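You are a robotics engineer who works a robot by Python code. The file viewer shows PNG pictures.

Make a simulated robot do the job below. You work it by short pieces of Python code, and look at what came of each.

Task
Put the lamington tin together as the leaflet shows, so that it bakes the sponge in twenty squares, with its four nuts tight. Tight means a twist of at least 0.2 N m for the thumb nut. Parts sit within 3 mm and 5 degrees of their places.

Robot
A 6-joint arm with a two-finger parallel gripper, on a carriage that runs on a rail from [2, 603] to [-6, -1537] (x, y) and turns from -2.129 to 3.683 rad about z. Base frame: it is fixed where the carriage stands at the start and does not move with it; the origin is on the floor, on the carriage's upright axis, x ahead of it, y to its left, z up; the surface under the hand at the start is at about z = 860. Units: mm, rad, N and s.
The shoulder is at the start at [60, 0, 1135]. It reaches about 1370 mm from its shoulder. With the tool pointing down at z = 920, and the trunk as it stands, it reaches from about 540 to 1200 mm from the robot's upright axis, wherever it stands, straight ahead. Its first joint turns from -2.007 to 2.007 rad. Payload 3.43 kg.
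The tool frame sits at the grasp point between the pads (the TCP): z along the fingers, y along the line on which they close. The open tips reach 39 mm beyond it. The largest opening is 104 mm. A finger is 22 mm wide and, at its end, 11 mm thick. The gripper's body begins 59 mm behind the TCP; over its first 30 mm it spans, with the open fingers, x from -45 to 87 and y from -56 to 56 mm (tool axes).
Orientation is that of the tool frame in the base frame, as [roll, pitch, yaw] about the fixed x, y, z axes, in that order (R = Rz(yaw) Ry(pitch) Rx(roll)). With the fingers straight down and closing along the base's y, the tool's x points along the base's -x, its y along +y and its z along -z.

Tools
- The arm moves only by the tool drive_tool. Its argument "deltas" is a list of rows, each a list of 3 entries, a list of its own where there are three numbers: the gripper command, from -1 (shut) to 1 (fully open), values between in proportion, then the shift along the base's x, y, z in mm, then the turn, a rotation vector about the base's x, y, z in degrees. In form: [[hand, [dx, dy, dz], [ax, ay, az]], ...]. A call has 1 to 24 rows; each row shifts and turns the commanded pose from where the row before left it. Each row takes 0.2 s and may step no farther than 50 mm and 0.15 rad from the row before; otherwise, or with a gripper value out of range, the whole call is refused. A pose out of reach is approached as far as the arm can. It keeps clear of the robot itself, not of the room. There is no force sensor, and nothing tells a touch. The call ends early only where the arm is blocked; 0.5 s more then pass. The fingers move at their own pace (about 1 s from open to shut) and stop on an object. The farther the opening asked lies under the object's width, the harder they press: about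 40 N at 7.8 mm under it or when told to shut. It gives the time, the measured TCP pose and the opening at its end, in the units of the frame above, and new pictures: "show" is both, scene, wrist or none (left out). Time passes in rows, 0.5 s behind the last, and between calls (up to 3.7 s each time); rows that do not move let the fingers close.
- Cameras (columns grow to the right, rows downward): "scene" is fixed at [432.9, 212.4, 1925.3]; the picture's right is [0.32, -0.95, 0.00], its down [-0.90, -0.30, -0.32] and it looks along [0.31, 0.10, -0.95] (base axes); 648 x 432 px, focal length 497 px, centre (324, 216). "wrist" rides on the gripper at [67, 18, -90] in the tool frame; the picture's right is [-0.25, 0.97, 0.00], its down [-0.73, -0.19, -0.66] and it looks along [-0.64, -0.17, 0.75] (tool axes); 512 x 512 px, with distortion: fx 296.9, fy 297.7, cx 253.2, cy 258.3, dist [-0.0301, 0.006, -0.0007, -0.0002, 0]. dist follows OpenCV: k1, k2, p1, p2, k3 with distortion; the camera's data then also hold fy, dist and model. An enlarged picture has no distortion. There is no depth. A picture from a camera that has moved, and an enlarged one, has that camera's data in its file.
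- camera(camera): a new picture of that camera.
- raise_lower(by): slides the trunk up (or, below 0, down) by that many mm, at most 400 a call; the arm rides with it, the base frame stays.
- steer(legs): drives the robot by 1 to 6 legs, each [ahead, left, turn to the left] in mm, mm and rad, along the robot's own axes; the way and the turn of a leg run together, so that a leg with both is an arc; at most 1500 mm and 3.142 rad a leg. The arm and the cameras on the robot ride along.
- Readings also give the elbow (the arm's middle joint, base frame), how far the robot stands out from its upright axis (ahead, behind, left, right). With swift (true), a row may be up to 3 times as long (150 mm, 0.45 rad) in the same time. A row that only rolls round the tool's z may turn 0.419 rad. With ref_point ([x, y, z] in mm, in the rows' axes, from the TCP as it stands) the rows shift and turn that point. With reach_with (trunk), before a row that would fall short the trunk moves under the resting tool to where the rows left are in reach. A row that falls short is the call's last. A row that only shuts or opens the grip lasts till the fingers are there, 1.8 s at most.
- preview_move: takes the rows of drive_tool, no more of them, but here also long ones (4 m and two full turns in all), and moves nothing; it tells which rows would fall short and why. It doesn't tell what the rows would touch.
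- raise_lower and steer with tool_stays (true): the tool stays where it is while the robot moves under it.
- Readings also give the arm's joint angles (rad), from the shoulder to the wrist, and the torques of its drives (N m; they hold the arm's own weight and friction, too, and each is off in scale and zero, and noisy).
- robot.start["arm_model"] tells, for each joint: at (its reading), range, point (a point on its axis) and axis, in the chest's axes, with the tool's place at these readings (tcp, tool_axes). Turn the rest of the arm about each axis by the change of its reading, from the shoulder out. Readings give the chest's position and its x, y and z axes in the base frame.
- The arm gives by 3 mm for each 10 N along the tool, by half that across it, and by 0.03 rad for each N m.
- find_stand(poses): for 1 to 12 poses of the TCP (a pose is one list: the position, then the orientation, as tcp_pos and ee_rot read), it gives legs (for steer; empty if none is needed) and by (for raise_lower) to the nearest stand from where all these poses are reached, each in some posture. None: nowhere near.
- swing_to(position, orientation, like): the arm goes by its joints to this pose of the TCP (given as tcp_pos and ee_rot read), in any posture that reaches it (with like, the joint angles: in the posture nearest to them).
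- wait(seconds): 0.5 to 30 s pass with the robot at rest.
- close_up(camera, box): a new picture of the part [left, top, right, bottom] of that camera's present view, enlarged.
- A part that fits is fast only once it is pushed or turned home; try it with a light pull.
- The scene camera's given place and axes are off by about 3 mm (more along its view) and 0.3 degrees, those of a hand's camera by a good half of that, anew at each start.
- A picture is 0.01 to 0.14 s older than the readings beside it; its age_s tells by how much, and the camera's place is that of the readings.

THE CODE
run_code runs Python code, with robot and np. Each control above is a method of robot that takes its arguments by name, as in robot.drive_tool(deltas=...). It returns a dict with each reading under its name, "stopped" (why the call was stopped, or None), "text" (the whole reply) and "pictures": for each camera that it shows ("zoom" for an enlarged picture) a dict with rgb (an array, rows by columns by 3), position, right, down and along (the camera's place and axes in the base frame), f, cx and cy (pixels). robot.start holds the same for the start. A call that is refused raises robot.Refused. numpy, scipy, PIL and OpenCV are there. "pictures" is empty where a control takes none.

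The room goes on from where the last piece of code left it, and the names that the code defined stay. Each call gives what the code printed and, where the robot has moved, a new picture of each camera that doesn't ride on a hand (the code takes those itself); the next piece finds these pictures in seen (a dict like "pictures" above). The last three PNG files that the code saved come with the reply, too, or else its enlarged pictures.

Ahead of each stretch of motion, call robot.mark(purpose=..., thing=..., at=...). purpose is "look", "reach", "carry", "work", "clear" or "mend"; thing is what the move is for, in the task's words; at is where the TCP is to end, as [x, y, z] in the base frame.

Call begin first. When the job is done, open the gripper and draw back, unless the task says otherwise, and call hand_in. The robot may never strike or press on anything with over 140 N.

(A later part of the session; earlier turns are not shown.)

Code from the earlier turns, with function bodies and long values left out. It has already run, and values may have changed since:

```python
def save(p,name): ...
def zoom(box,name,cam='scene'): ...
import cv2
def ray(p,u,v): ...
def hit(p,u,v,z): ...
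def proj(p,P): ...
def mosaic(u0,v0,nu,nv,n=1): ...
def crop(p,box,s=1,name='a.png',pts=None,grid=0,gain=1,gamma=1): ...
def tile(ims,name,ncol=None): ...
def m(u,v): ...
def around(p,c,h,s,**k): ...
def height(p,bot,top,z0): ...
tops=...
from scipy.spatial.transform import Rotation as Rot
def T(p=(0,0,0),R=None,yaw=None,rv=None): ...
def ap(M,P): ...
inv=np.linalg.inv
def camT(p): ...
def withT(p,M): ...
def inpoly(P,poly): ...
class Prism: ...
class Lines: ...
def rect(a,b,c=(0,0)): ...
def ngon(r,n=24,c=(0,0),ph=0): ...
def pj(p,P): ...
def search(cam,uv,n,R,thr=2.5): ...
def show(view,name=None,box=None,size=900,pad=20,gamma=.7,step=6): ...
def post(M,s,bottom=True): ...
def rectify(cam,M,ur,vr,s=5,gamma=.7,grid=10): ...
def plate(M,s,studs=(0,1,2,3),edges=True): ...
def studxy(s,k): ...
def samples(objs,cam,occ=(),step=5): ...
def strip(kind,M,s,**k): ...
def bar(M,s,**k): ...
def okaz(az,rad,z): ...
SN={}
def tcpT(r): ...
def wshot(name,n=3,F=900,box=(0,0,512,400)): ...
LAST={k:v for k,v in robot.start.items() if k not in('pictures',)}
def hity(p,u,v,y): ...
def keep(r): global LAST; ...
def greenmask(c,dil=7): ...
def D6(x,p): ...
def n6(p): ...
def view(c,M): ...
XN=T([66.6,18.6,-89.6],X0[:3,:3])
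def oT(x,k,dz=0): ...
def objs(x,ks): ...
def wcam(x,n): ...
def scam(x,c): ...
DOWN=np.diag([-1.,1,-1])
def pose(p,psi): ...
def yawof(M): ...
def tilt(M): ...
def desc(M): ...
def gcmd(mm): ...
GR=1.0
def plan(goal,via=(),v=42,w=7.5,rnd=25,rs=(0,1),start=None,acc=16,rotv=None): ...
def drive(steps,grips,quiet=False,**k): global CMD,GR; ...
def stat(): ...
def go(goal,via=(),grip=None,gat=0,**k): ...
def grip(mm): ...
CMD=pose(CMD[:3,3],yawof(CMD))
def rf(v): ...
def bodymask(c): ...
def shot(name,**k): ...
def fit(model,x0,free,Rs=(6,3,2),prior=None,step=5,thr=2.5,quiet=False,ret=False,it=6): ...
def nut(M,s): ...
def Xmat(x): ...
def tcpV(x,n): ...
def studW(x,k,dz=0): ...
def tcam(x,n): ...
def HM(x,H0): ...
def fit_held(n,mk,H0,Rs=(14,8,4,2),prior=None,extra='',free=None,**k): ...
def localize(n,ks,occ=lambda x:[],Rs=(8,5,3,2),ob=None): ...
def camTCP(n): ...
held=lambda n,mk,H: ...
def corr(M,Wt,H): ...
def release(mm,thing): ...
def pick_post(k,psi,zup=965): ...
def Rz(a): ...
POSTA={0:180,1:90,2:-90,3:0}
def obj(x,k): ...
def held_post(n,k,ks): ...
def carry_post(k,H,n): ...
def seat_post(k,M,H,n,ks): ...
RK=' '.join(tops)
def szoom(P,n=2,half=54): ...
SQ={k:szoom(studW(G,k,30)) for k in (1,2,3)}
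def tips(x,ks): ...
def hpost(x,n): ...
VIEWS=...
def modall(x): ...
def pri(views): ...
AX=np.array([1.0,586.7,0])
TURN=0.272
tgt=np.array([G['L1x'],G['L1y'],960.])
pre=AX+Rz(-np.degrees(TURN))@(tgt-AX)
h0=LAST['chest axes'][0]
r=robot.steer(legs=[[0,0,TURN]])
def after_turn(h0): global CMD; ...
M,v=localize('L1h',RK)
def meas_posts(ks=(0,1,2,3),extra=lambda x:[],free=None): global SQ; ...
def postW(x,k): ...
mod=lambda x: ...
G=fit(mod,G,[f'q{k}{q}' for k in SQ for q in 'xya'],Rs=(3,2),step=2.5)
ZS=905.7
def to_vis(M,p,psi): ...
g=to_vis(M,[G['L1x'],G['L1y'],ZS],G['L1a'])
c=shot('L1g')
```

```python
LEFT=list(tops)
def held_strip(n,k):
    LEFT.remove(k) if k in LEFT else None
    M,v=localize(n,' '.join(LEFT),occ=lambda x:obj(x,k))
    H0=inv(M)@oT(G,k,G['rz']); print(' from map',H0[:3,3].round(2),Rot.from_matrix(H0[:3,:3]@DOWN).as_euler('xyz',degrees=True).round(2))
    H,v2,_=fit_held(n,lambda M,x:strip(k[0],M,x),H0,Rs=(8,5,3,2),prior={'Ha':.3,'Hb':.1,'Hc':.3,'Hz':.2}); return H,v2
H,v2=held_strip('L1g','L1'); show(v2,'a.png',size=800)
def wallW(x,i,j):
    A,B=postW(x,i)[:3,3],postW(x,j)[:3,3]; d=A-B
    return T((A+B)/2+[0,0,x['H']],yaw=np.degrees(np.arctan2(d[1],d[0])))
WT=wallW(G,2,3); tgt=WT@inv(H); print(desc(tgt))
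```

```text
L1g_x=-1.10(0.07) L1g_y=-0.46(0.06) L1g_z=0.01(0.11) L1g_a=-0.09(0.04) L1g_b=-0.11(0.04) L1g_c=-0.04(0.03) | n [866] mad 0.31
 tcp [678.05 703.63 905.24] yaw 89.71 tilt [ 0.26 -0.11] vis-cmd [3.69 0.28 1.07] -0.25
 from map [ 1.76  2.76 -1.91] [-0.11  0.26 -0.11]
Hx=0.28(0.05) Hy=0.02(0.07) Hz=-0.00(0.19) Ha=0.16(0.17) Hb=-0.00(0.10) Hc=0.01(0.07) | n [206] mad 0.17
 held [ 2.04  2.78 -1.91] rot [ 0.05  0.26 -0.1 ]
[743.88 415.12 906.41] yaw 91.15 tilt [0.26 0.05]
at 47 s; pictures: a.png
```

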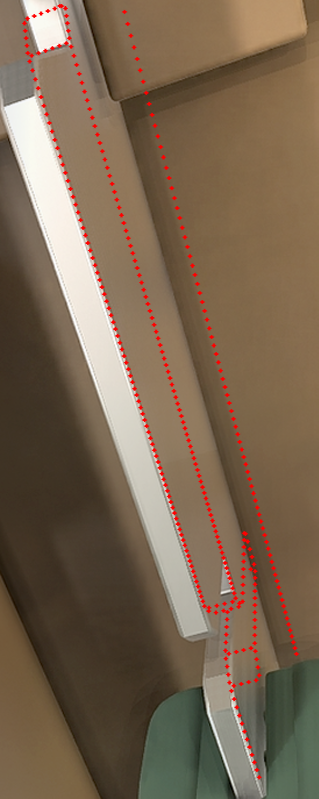

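```python
def grads(c):
    if '_g' not in c:
        im=cv2.GaussianBlur(np.sqrt(c['rgb'].astype(np.float32)+8)*16,(0,0),1.5); c['_g']=(cv2.Sobel(im,cv2.CV_32F,1,0)/8,cv2.Sobel(im,cv2.CV_32F,0,1)/8)
    return c['_g']
def coarse(c,cam,ob,occ,offs):
    """best world shift of the objects among offs"""
    gx,gy=grads(c); I,F,uv,n=samples(ob,cam,occ,9); S=np.concatenate([o.segs() for o in ob]); P=S[I,0]+(S[I,1]-S[I,0])*F[:,None]; Hh,W=gx.shape[:2]; sc=[]
    for d in offs:
        q=pj(cam,P+d).round().astype(int); u=q[:,0].clip(0,W-1); v=q[:,1].clip(0,Hh-1)
        g=np.sqrt(((gx[v,u]*n[:,:1]+gy[v,u]*n[:,1:])**2).mean(1)); sc.append(np.minimum(g,6).mean())
    sc=np.array(sc); return offs[sc.argmax()],sc.max(),np.median(sc)
def grid3(a,b,c,s=.4): return np.array([[x,y,z] for x in np.arange(-a,a+.01,s) for y in np.arange(-b,b+.01,s) for z in np.arange(-c,c+.01,s*1.5)])
def set_tcp(n,M):
    D=inv(camT(SN[n])@inv(XN))@M
    for k,v in zip(n6(n+'_'),np.r_[D[:3,3],np.degrees(Rot.from_matrix(D[:3,:3]).as_rotvec())]): G[k]=v
def localize(n,ks,occ=lambda x:[],Rs=(5,3,2),ob=None,rng=(2.8,2.8,1.8),extra=[],prior={}):
    mod=lambda x:[(wcam(x,n),(ob(x) if ob else objs(x,ks)),occ(x))]
    for k in n6(n+'_'): G[k]=0.
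    d,s,md=coarse(SN[n],*mod(G)[0],grid3(*rng)); M=tcpV(G,n); M[:3,3]-=d; set_tcp(n,M); print(' coarse',(-d).round(1),round(s,2),round(md,2))
    G.update(fit(mod,G,n6(n+'_')+extra,Rs=Rs,prior={**pri([n]),**prior})); M=tcpV(G,n); C=SN[n]['cmd']
    print(' tcp',desc(M),'vis-cmd',(M[:3,3]-C[:3,3]).round(2),round(yawof(M)-yawof(C),2))
    return M,mod(G)[0]
H,v2=held_strip('L1g','L1'); show(v2,'a.png',size=800); show((wcam(G,'L1g'),objs(G,' '.join(LEFT)),obj(G,'L1')),'b.png',size=1000,step=9)
tgt=WT@inv(H); print(desc(tgt))
```

```text
coarse [-2.4 -0.4 -0. ] 5.02 1.24
L1g_x=0.61(0.03) L1g_y=2.37(0.02) L1g_z=0.06(0.05) L1g_a=-0.11(0.02) L1g_b=-0.08(0.03) L1g_c=0.00(0.01) | n [2051] mad 0.24
 tcp [675.21 701.94 905.17] yaw 89.68 tilt [ 0.23 -0.09] vis-cmd [ 0.85 -1.41  1.  ] -0.29
 from map [ 0.05 -0.07 -1.96] [-0.09  0.23 -0.15]
Hx=0.01(0.04) Hy=-0.03(0.05) Hz=-0.03(0.15) Ha=-0.00(0.05) Hb=0.00(0.10) Hc=0.07(0.05) | n [388] mad 0.15
 held [ 0.06 -0.1  -2.  ] rot [-0.09  0.24 -0.08]
[741.04 413.09 906.32] yaw 91.17 tilt [ 0.24 -0.09]
at 47 s; pictures: a.png, b.png
```

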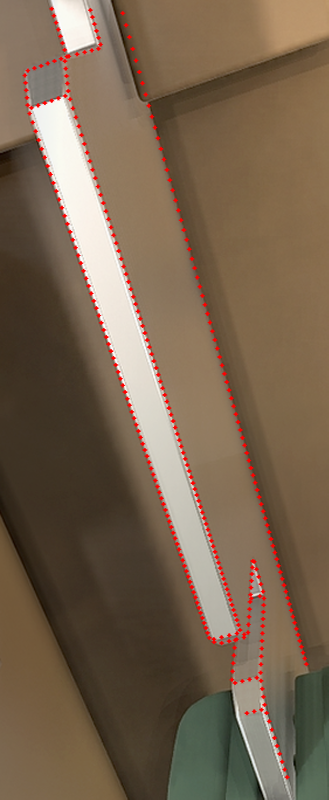

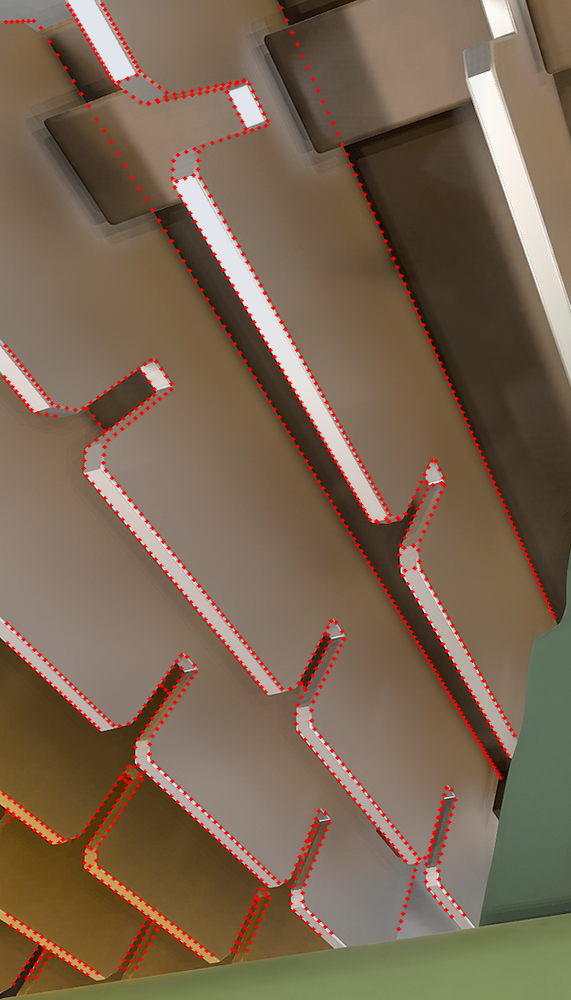

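```python
_pri=pri
def pri(views):
    p=_pri(views)
    for n in views:
        for k in 'xyz': p[n+'_'+k]=(0,1.0)
        for k in 'abc': p[n+'_'+k]=(0,.09)
    return p
VIEWS['L1g']=' '.join(LEFT)
OFF=np.array([-0.5,1.3,-1.2])
def carry_strip(WT,H,thing,up=50,zt=990,dpsi=0):
    tgt=WT@inv(H); p=tgt[:3,3]+OFF; print(desc(tgt))
    robot.mark(purpose='carry',thing=thing,at=list(tgt[:3,3]))
    return go(pose(p+[0,0,up],yawof(tgt)+dpsi),via=[[*CMD[:2,3],zt+5],[p[0],p[1],zt+5]],rnd=15,rs=(.18,.82))
carry_strip(WT,H,'long wall',dpsi=.1)
c=shot('L1p'); crop(c,[0,0,1570,1227],.8,'a.png')
z2=szoom(studW(G,2,45)); z3=szoom(studW(G,3,45)); tile([z2['rgb'],z3['rgb']],'b.png')
```

```text
[741.04 413.09 906.32] yaw 91.17 tilt [ 0.24 -0.09]
t 49.6 cmd [740.54 414.39 955.12] yaw 91.27 tilt [ 0. -0.] | meas-cmd [0.46 0.11 0.78] [ 0.06 -0.09 -0.14] gap 2.8 tq [-1.67, -46.8, 0.9, -6.16, 0.26, 0.52, 0.0] q7 -1.836
at 50 s; pictures: scene, a.png, b.png
```

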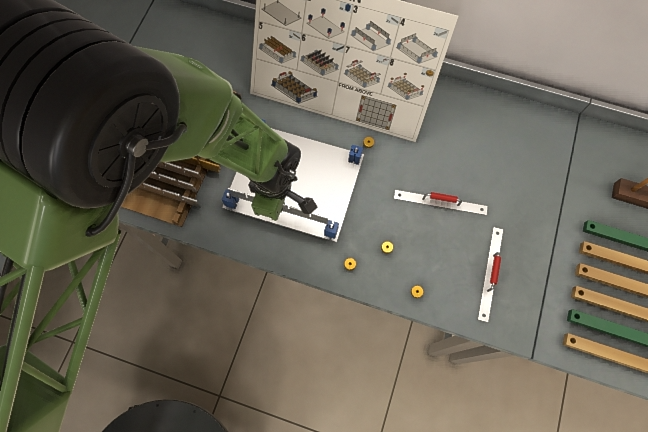

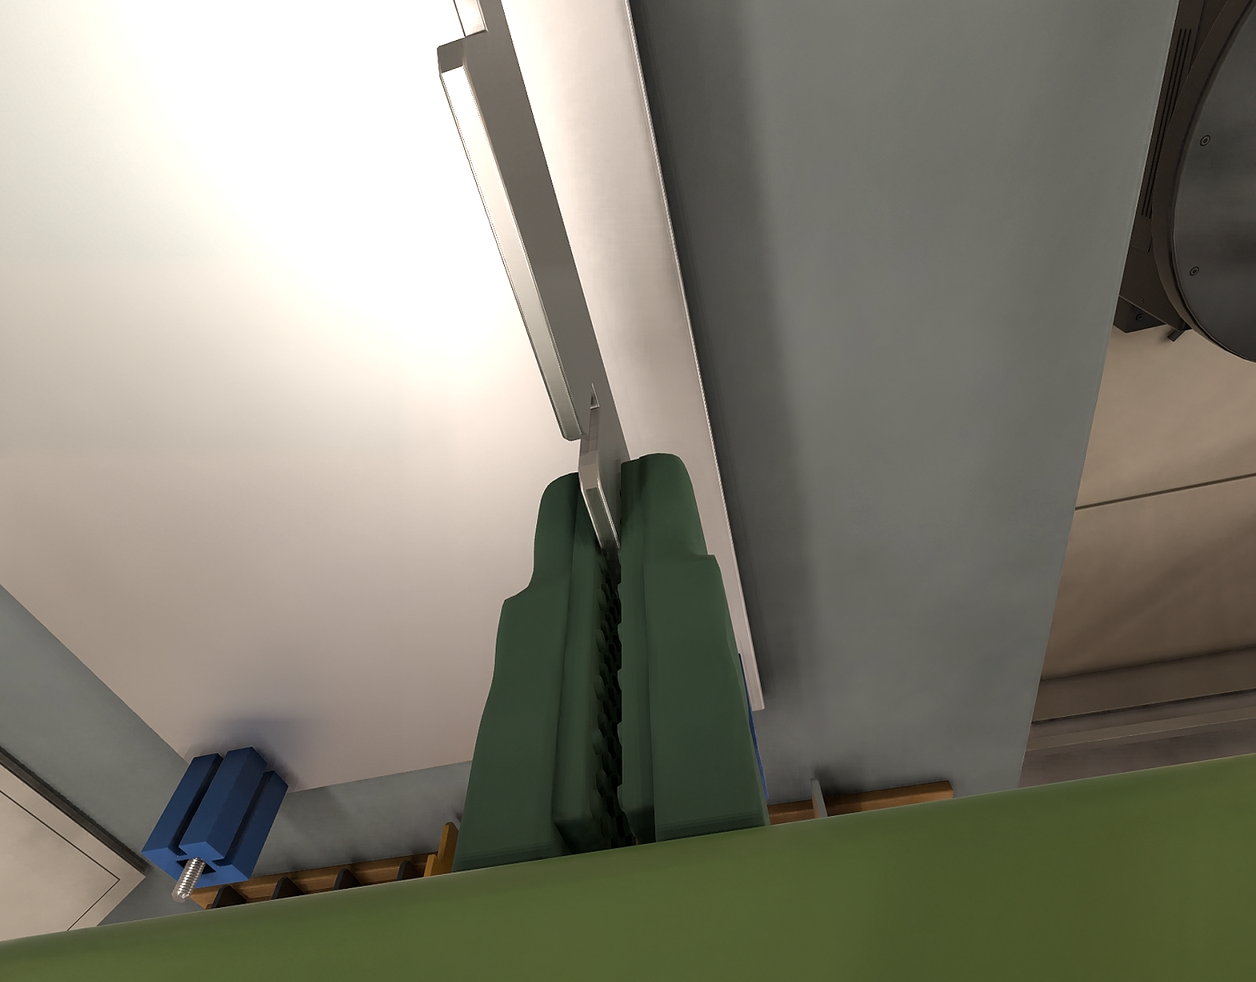

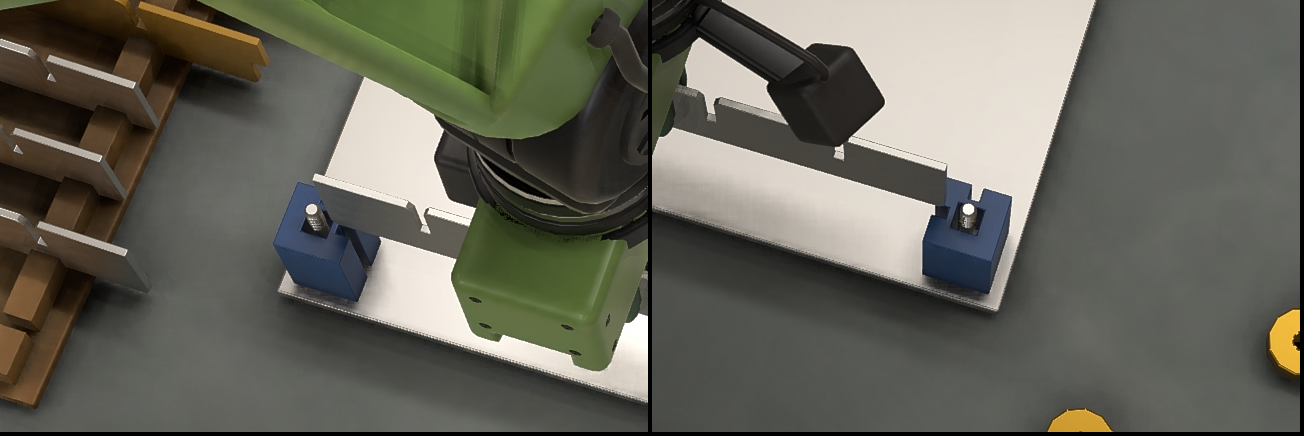

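```python
def hand_occ(M,gap=3):
    return [Prism([rect(74,160)],-135,-50,M),Prism([rect(48,48,(72,18))],-125,-72,M),Prism([rect(80,34,(35,10))],-160,-105,M),Prism([ngon(55,12)],-330,-125,M),Prism([rect(27,gap+46)],-55,23,M)]
PLACED={}
def placed(x): return [strip(k[0],stripW(x,k),x) for k in PLACED]
def stripW(x,k):
    W=PLACED[k]; return oT(x,'P',x['pt'])@W@T([x[k+'u'],x[k+'v'],x[k+'w']],yaw=x[k+'t'])
def tin(x,qs='q0 q1 q2 q3'): return objs(x,qs)+tips(x,range(4))+plate(oT(x,'P',x['pt']),x,studs=())+placed(x)
def measure(n,kind,H,WT,ends=None,vis=True,loc=True):
    mk=lambda M,x:strip(kind,M,x); L=G['L'+kind]/2
    if loc: M,v=localize(n,'',ob=tin,occ=lambda x:[mk(tcpV(x,n)@H,x)])
    M=tcpV(G,n); W=M@H
    zs=[szoom(ap(W,[s*(L-25),0,-35]),2) for s in (1,-1)] if ends is None else ends; SN[n]['ends']=zs
    for z in zs: z['mask']=greenmask(z,5)
    x=dict(G); x.update({q:0. for q in n6('H')})
    def mod(x):
        Mx=tcpV(x,n); s=mk(Mx@HM(x,H),x); t=tin(x)
        return [(wcam(x,n),t+[s],[])]+[(scam(x,z),[s],t+hand_occ(Mx)) for z in zs]
    p={**pri([n]),'Ha':.2,'Hb':.15,'Hc':.2,'Hx':.3,'Hy':.15,'Hz':.3}
    x=fit(mod,x,n6(n+'_')+n6('H'),Rs=(4,3,2,2),prior=p,step=3.5)
    G.update({k:x[k] for k in n6(n+'_')}); H2=HM(x,H); M=tcpV(G,n); W=M@H2; E=inv(WT)@W
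    print(' tcp',desc(M),'vis-cmd',(M[:3,3]-SN[n]['cmd'][:3,3]).round(2),round(yawof(M)-yawof(SN[n]['cmd']),2))
    print(' bottom ends in target frame (along, across, up):',(ap(E,[L,0,-G['H']])-[L,0,-G['H']]).round(2),(ap(E,[-L,0,-G['H']])-[-L,0,-G['H']]).round(2))
    if vis:
        vs=mod(x); t=tin(x)
        ims=[]
        for z,s in zip(zs,(1,-1)):
            u,v=pj(scam(x,z),ap(W,[s*(L-8),0,-32]))[0]; ims.append(show((scam(x,z),vs[1][1]+t,hand_occ(M)),box=[max(u-75,0),max(v-65,0),u+75,v+65],size=600,step=4))
        tile(ims,'b.png'); show(vs[0],'a.png',box=[0,0,1570,1227],size=1100,step=9)
    return M,H2
M,H=measure('L1p','L',H,WT)
```

```text
coarse [-1.2 -0.8  0.6] 5.33 1.86
L1p_x=0.85(0.18) L1p_y=1.04(0.11) L1p_z=-0.40(0.27) L1p_a=0.01(0.07) L1p_b=-0.02(0.06) L1p_c=0.02(0.03) | n [665] mad 0.25
 tcp [741.53 413.99 955.48] yaw 91.05 tilt [ 0.23 -0.14] vis-cmd [ 0.99 -0.4   0.36] -0.23
L1p_x=0.97(0.13) L1p_y=0.97(0.05) L1p_z=-0.58(0.13) L1p_a=-0.02(0.03) L1p_b=-0.00(0.05) L1p_c=-0.01(0.02) Hx=0.10(0.03) Hy=0.08(0.04) Hz=-0.16(0.15) Ha=0.02(0.04) Hb=0.11(0.12) Hc=-0.01(0.04) | n [1358, 94, 81] mad 0.28
 tcp [741.6  413.87 955.66] yaw 91.08 tilt [ 0.21 -0.1 ] vis-cmd [ 1.05 -0.52  0.54] -0.2
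 bottom ends in target frame (along, across, up): [ 0.58 -0.67 49.25] [ 0.58 -0.36 49.76]
at 50 s; pictures: b.png, a.png
```

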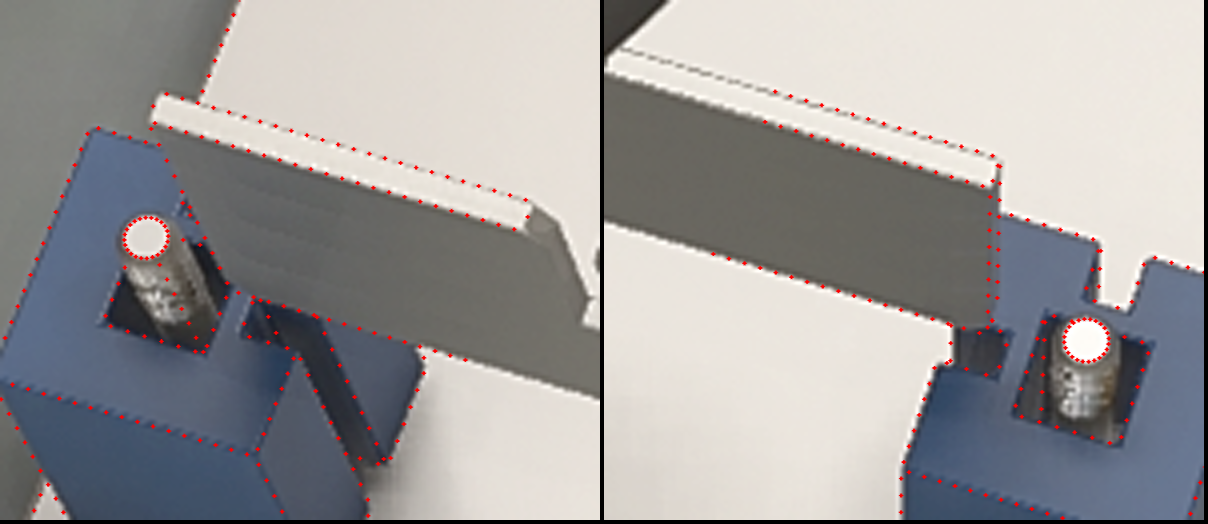

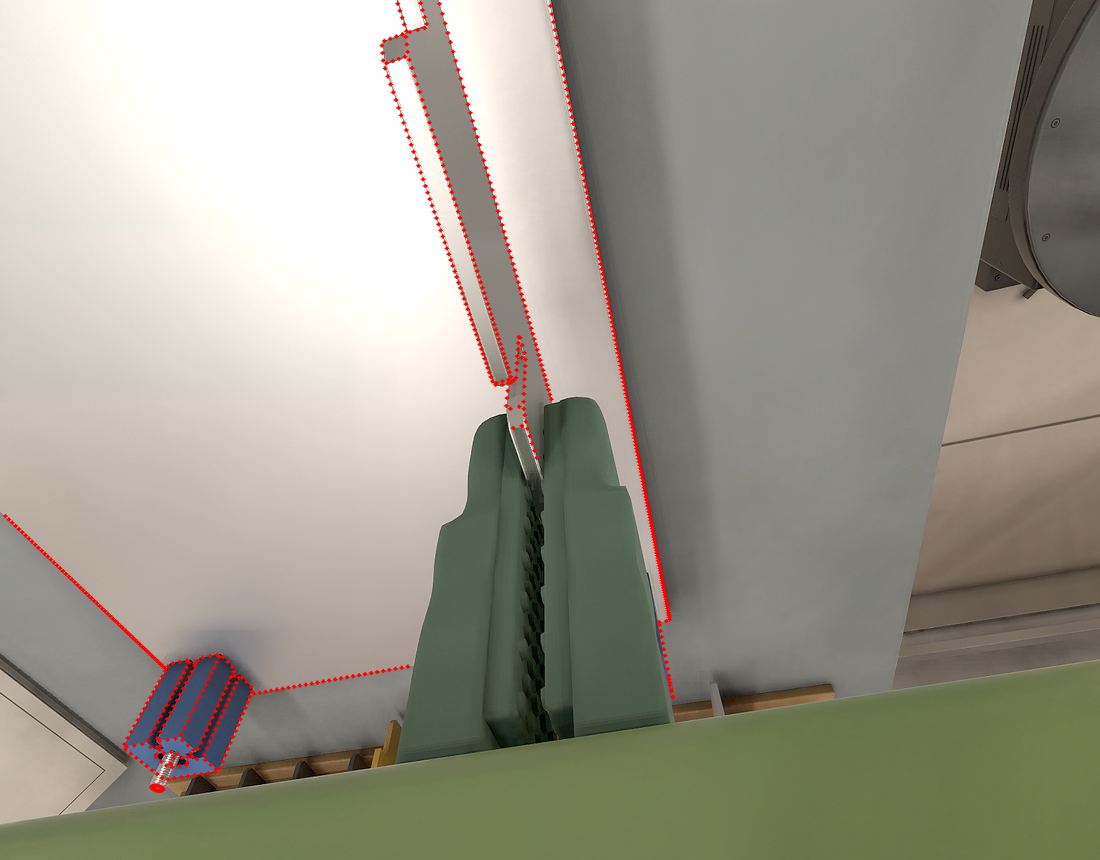

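```python
def nudge(M,H,WT,up,rows=2,gain=1):
    Wt=WT@T([0,0,up]); W=M@H
    # match at the strip's bottom centre
    da=(np.degrees(np.arctan2(Wt[1,0],Wt[0,0])-np.arctan2(W[1,0],W[0,0]))+180)%360-180
    b=ap(W,[0,0,-G['H']]); d=ap(Wt,[0,0,-G['H']])-(M[:3,3]+Rz(da)@(b-M[:3,3])); print(' nudge',d.round(2),round(da,2))
    st=[(np.array([d[0]*gain,d[1]*gain,d[2]/rows]),np.array([0,0,da*gain]))]+[(np.array([0,0,d[2]/rows]),np.zeros(3))]*(rows-1)
    return drive(st,GR)
nudge(M,H,WT,44)
shot('L1q'); M,H=measure('L1q','L',H,WT)
```

```text
nudge [-0.5  -0.59 -5.5 ] 0.08
t 50.4 cmd [740.04 413.8  949.61] yaw 91.36 tilt [ 0. -0.] | meas-cmd [1.76 1.   2.09] [ 0.06 -0.09 -0.22] gap 2.8 tq [-1.35, -45.89, -0.46, -8.0, 0.39, 0.29, -0.12] q7 -1.836
 coarse [-1.2 -0.8 -0. ] 5.31 1.76
L1q_x=0.73(0.17) L1q_y=1.17(0.11) L1q_z=-0.17(0.27) L1q_a=-0.01(0.07) L1q_b=-0.02(0.06) L1q_c=0.04(0.03) | n [645] mad 0.24
 tcp [741.23 414.21 951.36] yaw 91.03 tilt [ 0.17 -0.07] vis-cmd [1.19 0.41 1.74] -0.33
L1q_x=0.87(0.13) L1q_y=1.18(0.05) L1q_z=-0.16(0.13) L1q_a=0.01(0.03) L1q_b=-0.04(0.05) L1q_c=0.01(0.02) Hx=0.00(0.03) Hy=0.02(0.04) Hz=-0.16(0.14) Ha=0.01(0.04) Hb=0.09(0.12) Hc=0.02(0.04) | n [1339, 93, 81] mad 0.26
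 tcp [741.21 414.07 951.35] yaw 91.05 tilt [ 0.19 -0.08] vis-cmd [1.17 0.27 1.74] -0.31
 bottom ends in target frame (along, across, up): [ 0.69 -0.36 44.88] [ 0.7   0.14 45.83]
at 50 s; pictures: scene, b.png, a.png
```

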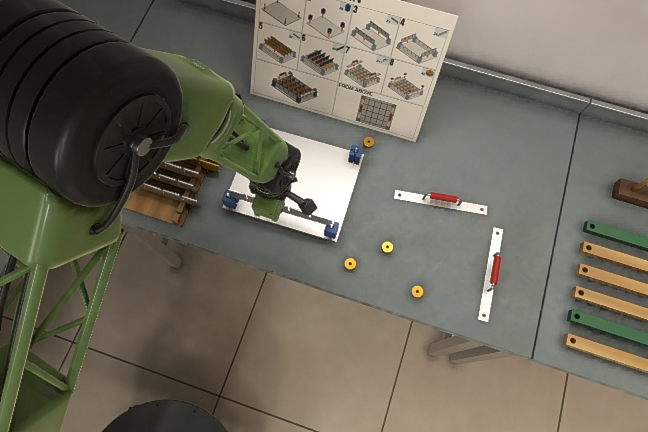

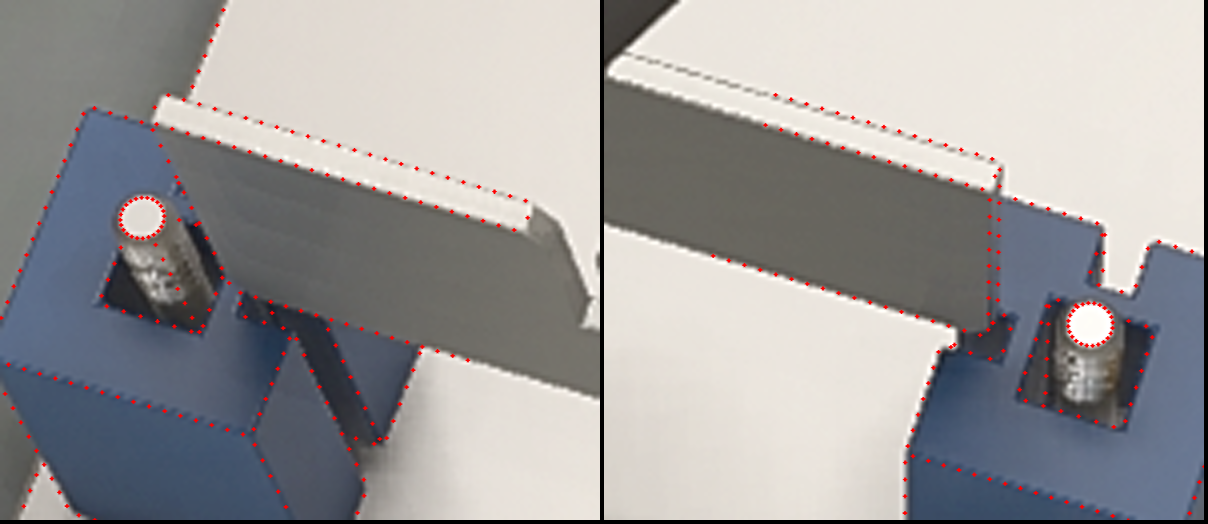

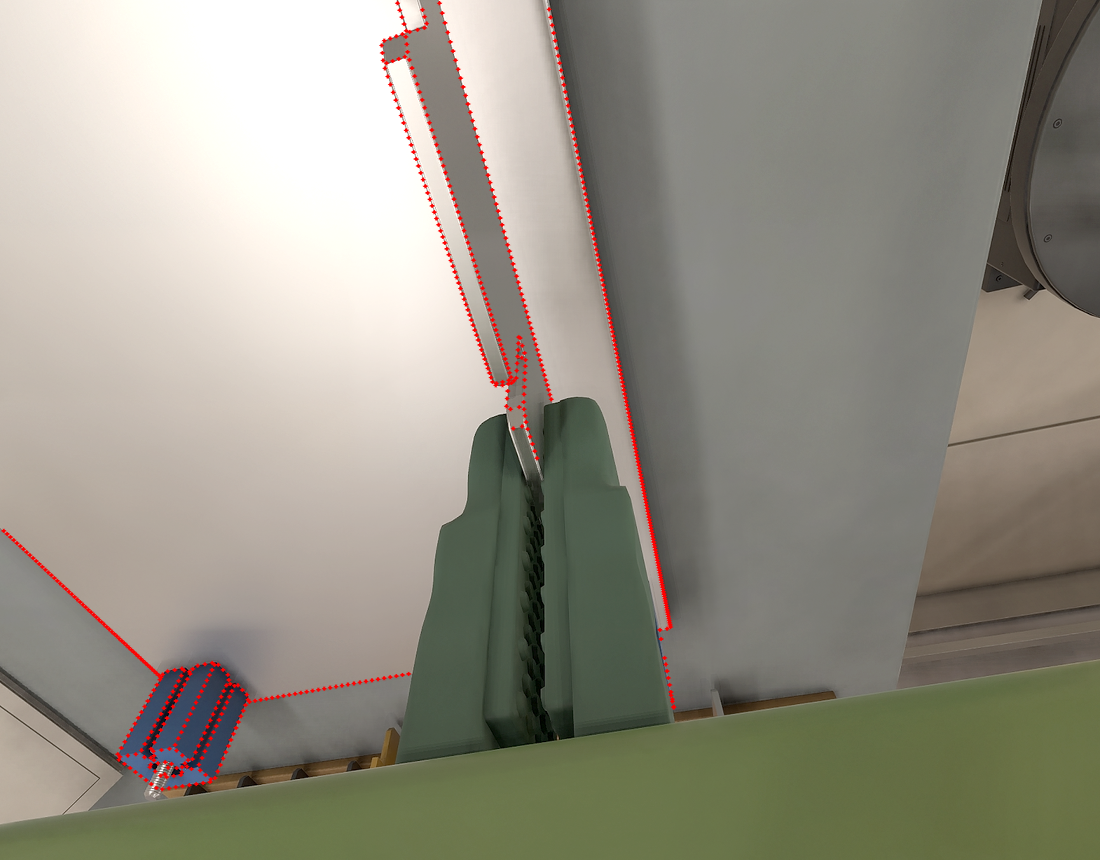

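```python
drive([(np.array([-0.1,-0.8,-1.5]),np.array([0,0,.13]))],GR)
shot('L1r'); M,H=measure('L1r','L',H,WT)
```

```text
t 50.9 cmd [739.94 413.   948.11] yaw 91.49 tilt [ 0. -0.] | meas-cmd [ 1.36 -0.1   0.89] [ 0.06  0.02 -0.35] gap 2.8 tq [-1.45, -48.93, 0.63, -8.13, 0.36, 0.41, -0.12] q7 -1.838
 coarse [-1.6  0.  -0.6] 5.37 1.53
L1r_x=-0.19(0.17) L1r_y=1.66(0.10) L1r_z=0.72(0.26) L1r_a=-0.05(0.06) L1r_b=-0.03(0.06) L1r_c=0.09(0.03) | n [644] mad 0.22
 tcp [741.72 412.9  949.02] yaw 91.04 tilt [ 0.21 -0.08] vis-cmd [ 1.78 -0.1   0.91] -0.45
L1r_x=-0.16(0.13) L1r_y=1.64(0.05) L1r_z=0.62(0.13) L1r_a=-0.06(0.03) L1r_b=-0.02(0.05) L1r_c=0.08(0.02) Hx=0.00(0.03) Hy=0.01(0.03) Hz=-0.08(0.13) Ha=0.01(0.04) Hb=0.06(0.12) Hc=0.02(0.04) | n [1329, 95, 84] mad 0.24
 tcp [741.74 412.87 949.13] yaw 91.05 tilt [ 0.21 -0.06] vis-cmd [ 1.79 -0.14  1.02] -0.44
 bottom ends in target frame (along, across, up): [-0.55 -0.88 42.66] [-0.55 -0.3  43.76]
at 51 s; pictures: scene, b.png, a.png
```

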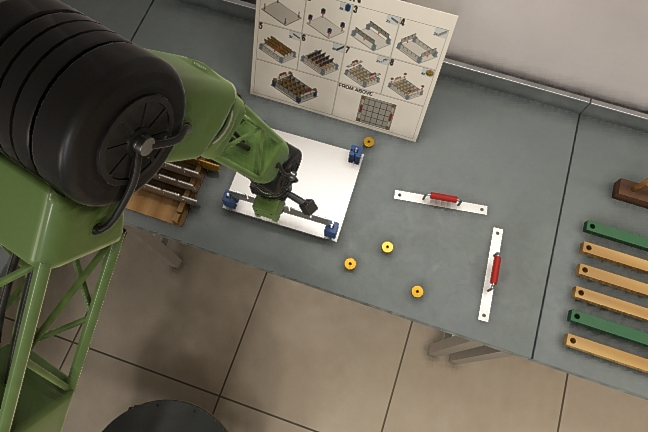

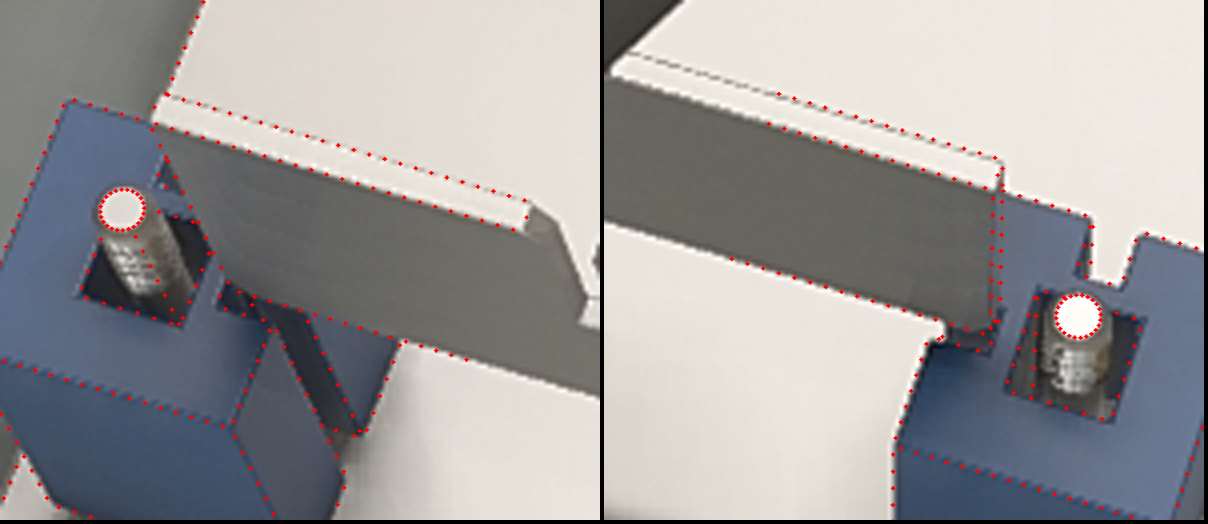

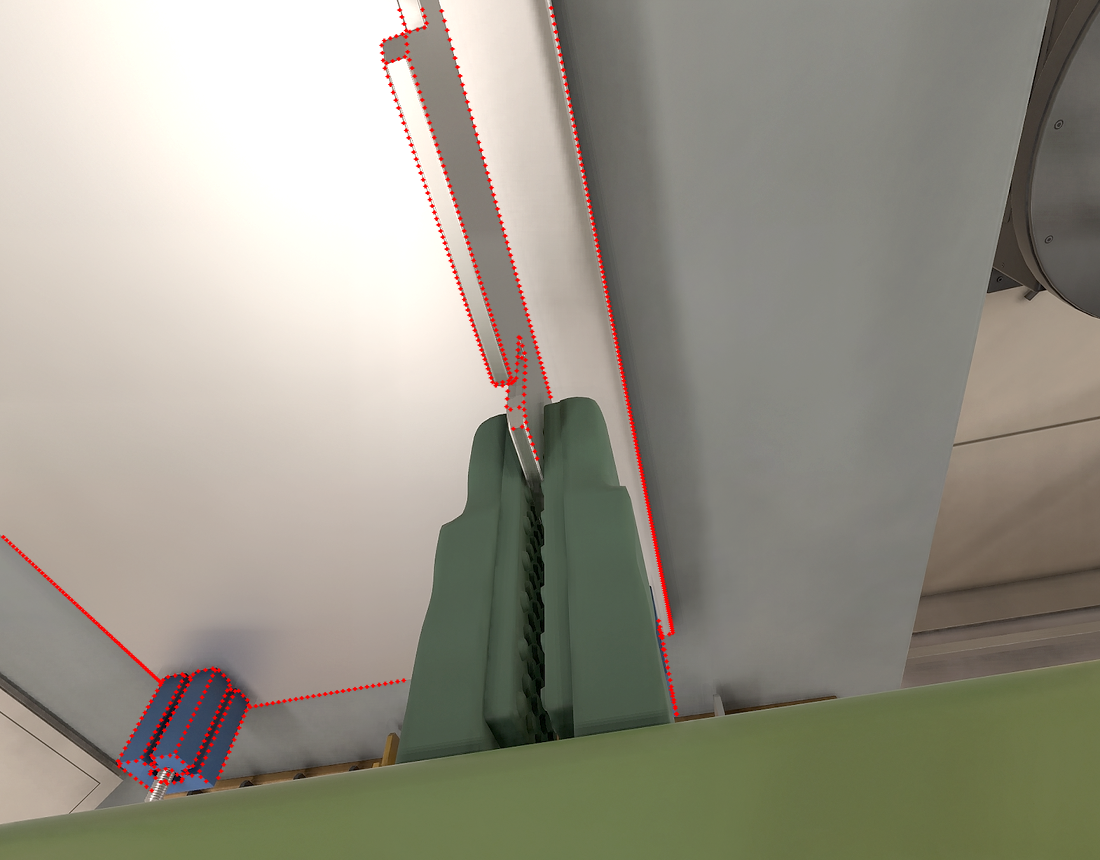

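```python
drive([(np.array([-0.55,0.4,-0.5]),np.array([0,0,.1])),(np.array([0,0,-1.5]),np.zeros(3)),(np.array([0,0,-1.8]),np.zeros(3))],GR)
shot('L1s'); M,H=measure('L1s','L',H,WT)
```

```text
t 51.6 cmd [739.39 413.4  944.31] yaw 91.59 tilt [ 0. -0.] | meas-cmd [0.91 0.7  2.59] [ 0.12 -0.2  -0.11] gap 2.8 tq [-0.21, -47.43, 1.08, -7.41, 0.21, 0.36, 0.02] q7 -1.848
 coarse [ 0.4 -0.4 -0. ] 5.43 1.88
L1s_x=0.07(0.18) L1s_y=-0.41(0.10) L1s_z=0.23(0.28) L1s_a=-0.04(0.07) L1s_b=-0.05(0.07) L1s_c=0.09(0.03) | n [599] mad 0.20
 tcp [740.65 412.95 945.68] yaw 91.42 tilt [ 0.2  -0.09] vis-cmd [ 1.26 -0.46  1.37] -0.17
L1s_x=0.15(0.14) L1s_y=-0.51(0.05) L1s_z=-0.08(0.14) L1s_a=-0.09(0.03) L1s_b=-0.02(0.05) L1s_c=0.06(0.02) Hx=0.00(0.03) Hy=0.01(0.04) Hz=-0.01(0.13) Ha=0.01(0.04) Hb=0.07(0.13) Hc=0.02(0.04) | n [1276, 92, 79] mad 0.24
 tcp [740.75 412.87 946.  ] yaw 91.45 tilt [ 0.17 -0.03] vis-cmd [ 1.36 -0.54  1.68] -0.14
 bottom ends in target frame (along, across, up): [-0.61  0.85 39.32] [-0.61 -0.03 40.85]
at 52 s; pictures: scene, b.png, a.png
```

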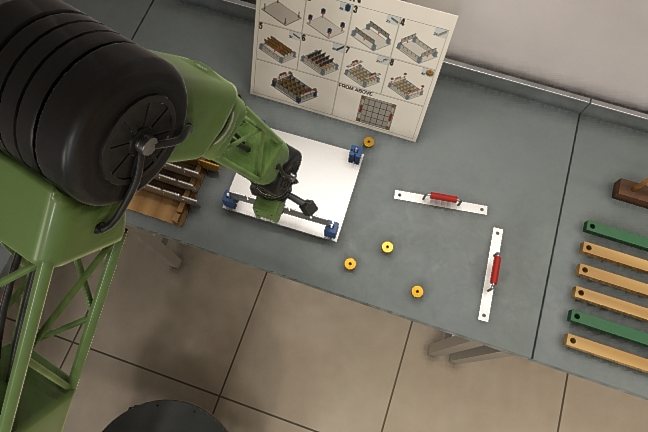

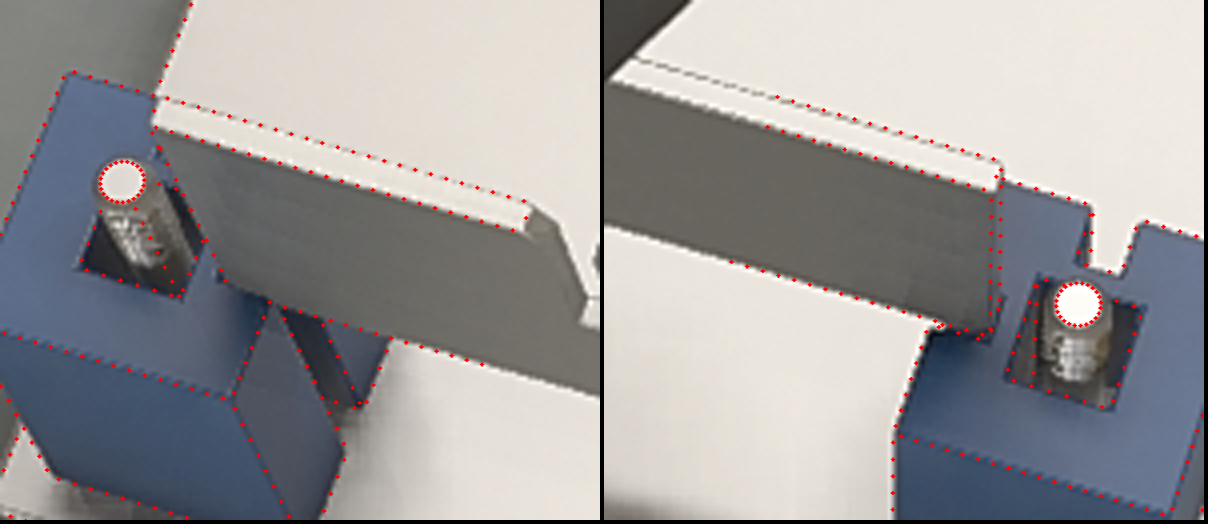

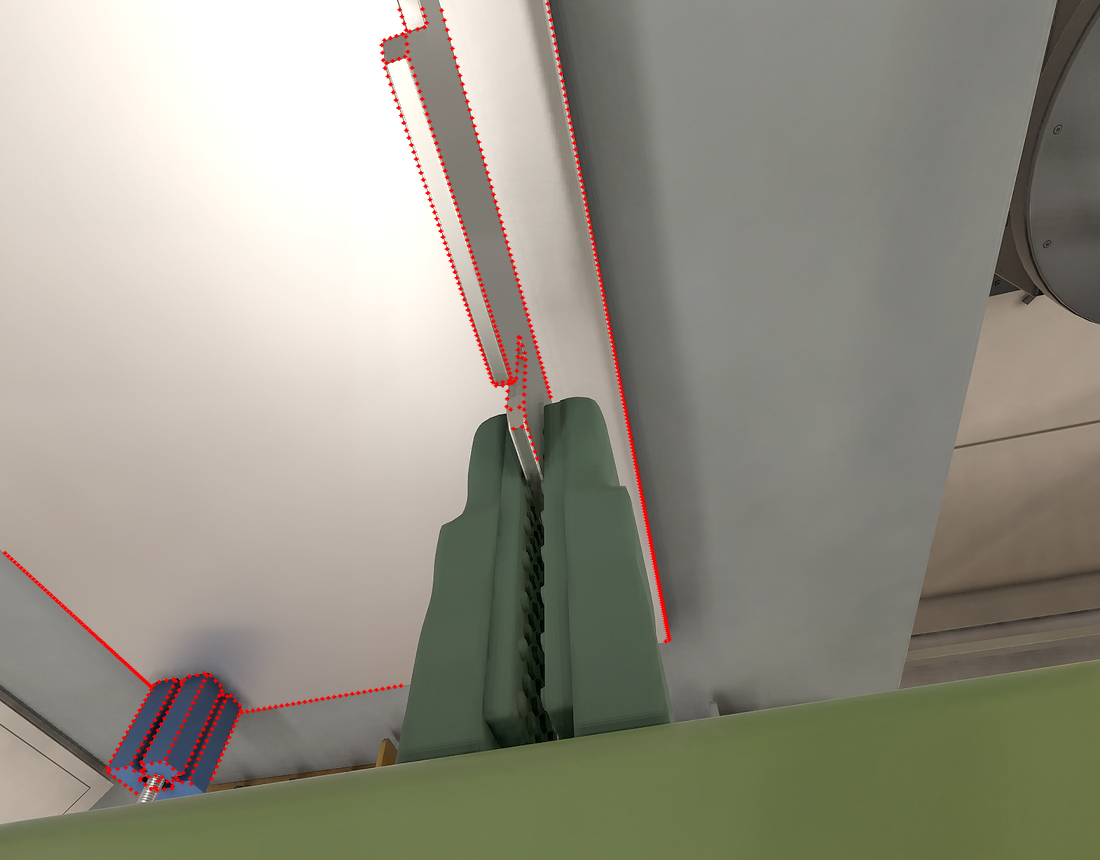

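```python
Z3=np.zeros(3)
def lagz(): return LAST['tcp_pos'][2]-CMD[2,3]
drive([(np.array([0.1,0.3,-2.5]),np.array([0,0,-.15])),(np.array([0,0,-4.]),Z3)],GR)
if lagz()<4:
    drive([(np.array([0,0,-d]),Z3) for d in (5,8,8,7,4,2)],GR)
    shot('L1d'); M,H2=measure('L1d','L',H,WT)
```

```text
t 52.5 cmd [739.49 413.7  937.81] yaw 91.44 tilt [ 0. -0.] | meas-cmd [ 3.01 -0.    1.69] [ 0.12 -0.2   0.04] gap 2.8 tq [-1.25, -47.61, 1.33, -6.6, 0.42, 0.51, -0.27] q7 -1.847
t 53.8 cmd [739.49 413.7  903.81] yaw 91.44 tilt [ 0. -0.] | meas-cmd [1.91 0.3  2.09] [ 0.12 -0.15 -0.19] gap 2.8 tq [-0.55, -49.06, 0.24, -4.45, 0.0, 0.54, 0.18] q7 -1.848
 coarse [-0.8 -0.8 -0.6] 5.72 1.75
L1d_x=0.99(0.17) L1d_y=0.85(0.07) L1d_z=0.58(0.33) L1d_a=-0.04(0.08) L1d_b=-0.00(0.08) L1d_c=-0.01(0.02) | n [298] mad 0.13
 tcp [740.89 412.83 905.79] yaw 91.36 tilt [ 0.21 -0.09] vis-cmd [ 1.4  -0.88  1.97] -0.08
L1d_x=0.96(0.14) L1d_y=0.85(0.04) L1d_z=0.60(0.18) L1d_a=-0.04(0.05) L1d_b=-0.03(0.08) L1d_c=-0.00(0.02) Hx=-0.01(0.03) Hy=-0.03(0.04) Hz=-0.01(0.14) Ha=0.10(0.06) Hb=-0.01(0.13) Hc=0.09(0.04) | n [847, 76, 47] mad 0.25
 tcp [740.89 412.86 905.77] yaw 91.35 tilt [ 0.23 -0.08] vis-cmd [ 1.4  -0.84  1.96] -0.08
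 bottom ends in target frame (along, across, up): [-0.57  0.22 -0.76] [-0.56  0.05  0.49]
at 54 s; pictures: scene, b.png, a.png
```

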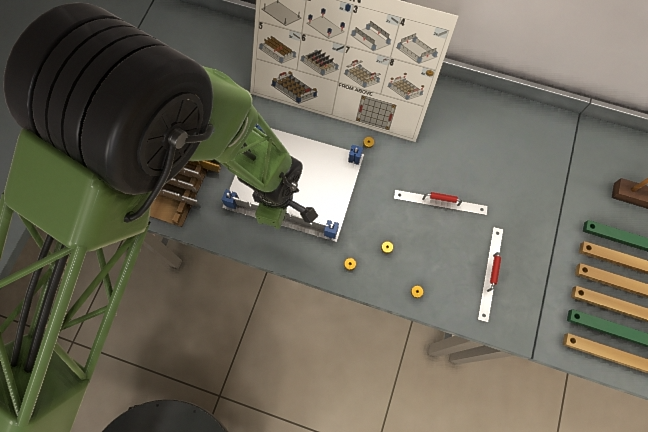

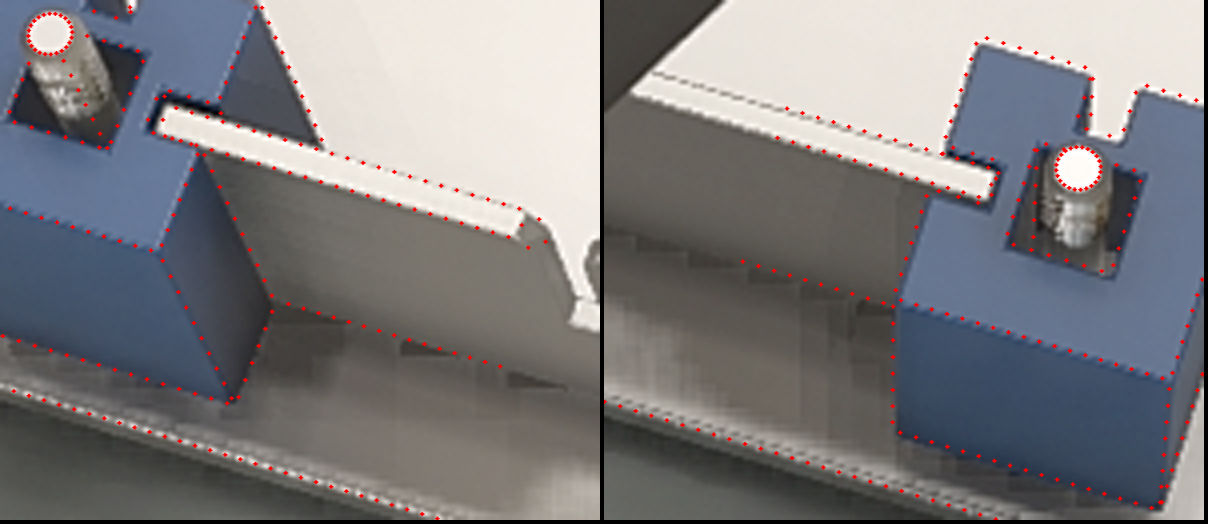

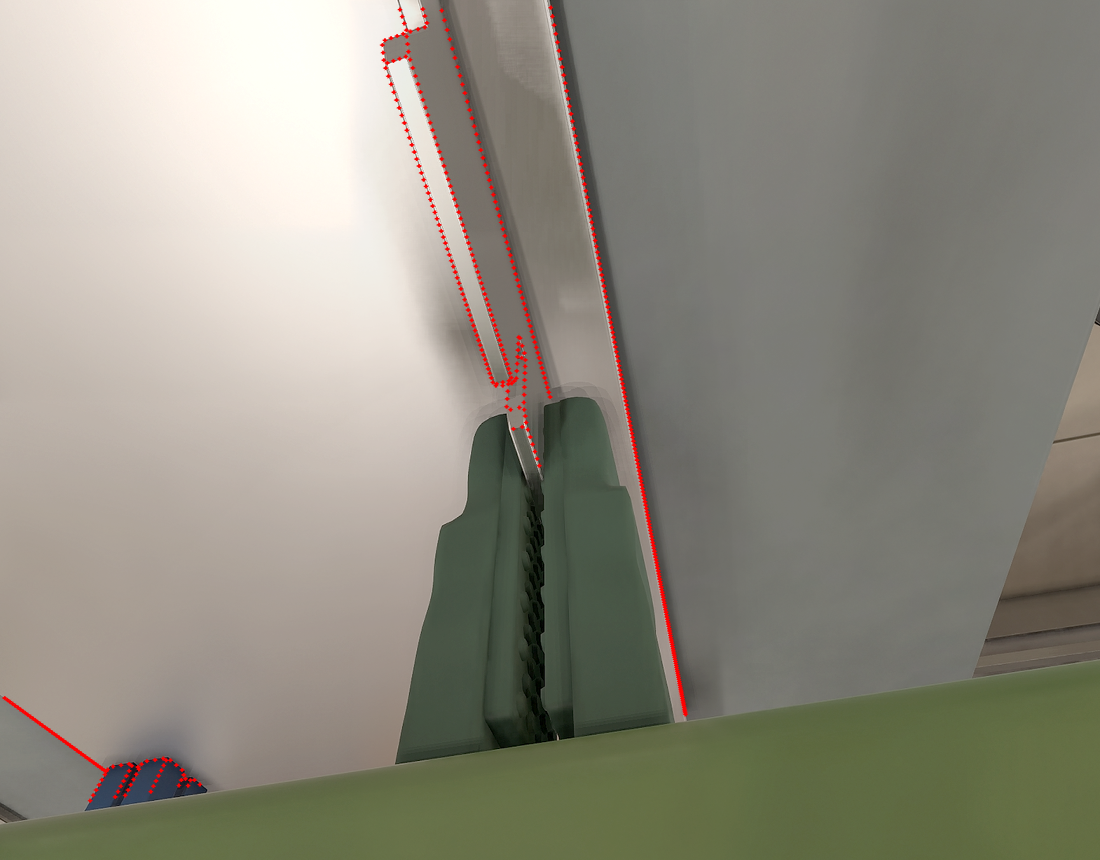

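```python
def register(k,W):
    P=inv(oT(G,'P',G['pt']))@W
    PLACED[k]=T([P[0,3],P[1,3],G['qz']+G['H']],yaw=np.degrees(np.arctan2(P[1,0],P[0,0])))
    for q in 'uvwt': G[k+q]=0.
    print(k,PLACED[k][:3,3])
register('L1',M@H2)
ROFF=np.array([-0.9,1.4,-1.2])
def pick_strip(k,thing,du=0,zt=958,rs=(.15,.85)):
    W=oT(G,k,G['rz']); p=ap(W,[du,0,0]); p[2]=ZS; p=p+ROFF
    robot.mark(purpose='reach',thing=thing,at=list(p))
    ok=go(pose(p,G[k+'a']+.1),via=[[*CMD[:2,3],zt+8],[p[0],p[1],zt+8]],rnd=14,rs=rs)
    if ok:
        grip(0); shot(k+'g')
release(17,'long wall')
pick_strip('L2','long wall')
H,v2=held_strip('L2g','L2'); show(v2,'a.png',box=[0,0,1570,1227],size=900); VIEWS['L2g']=' '.join(LEFT)
```

```text
L1 [-94.131  -0.318  42.055]
t 57.6 cmd [705.37 703.2  904.5 ] yaw 89.93 tilt [ 0. -0.] | meas-cmd [1.43 1.9  2.3 ] [ 0.11 -0.21 -0.29] gap 16.6 tq [-1.79, -48.68, 0.13, -4.97, 0.46, 0.44, -0.08] q7 -1.389
t 58.3 cmd [705.37 703.2  904.5 ] yaw 89.93 tilt [ 0. -0.] | meas-cmd [1.43 1.9  2.2 ] [ 0.11 -0.21 -0.29] gap 2.6 tq [-1.65, -47.5, 0.47, -5.54, 0.24, 0.46, 0.1] q7 -1.389
 coarse [-1.2 -1.6 -0. ] 5.09 1.45
L2g_x=1.57(0.03) L2g_y=0.82(0.03) L2g_z=0.34(0.05) L2g_a=0.03(0.02) L2g_b=-0.05(0.03) L2g_c=0.01(0.02) | n [2058] mad 0.24
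 tcp [706.17 703.59 906.07] yaw 89.68 tilt [ 0.27 -0.18] vis-cmd [0.8  0.39 1.57] -0.25
 from map [ 1.78 -0.12 -1.07] [-0.18  0.27 -0.15]
Hx=0.10(0.04) Hy=-0.00(0.04) Hz=0.01(0.14) Ha=0.05(0.05) Hb=0.01(0.09) Hc=0.08(0.05) | n [386] mad 0.15
 held [ 1.89 -0.12 -1.06] rot [-0.12  0.28 -0.07]
at 58 s; pictures: scene, a.png
```

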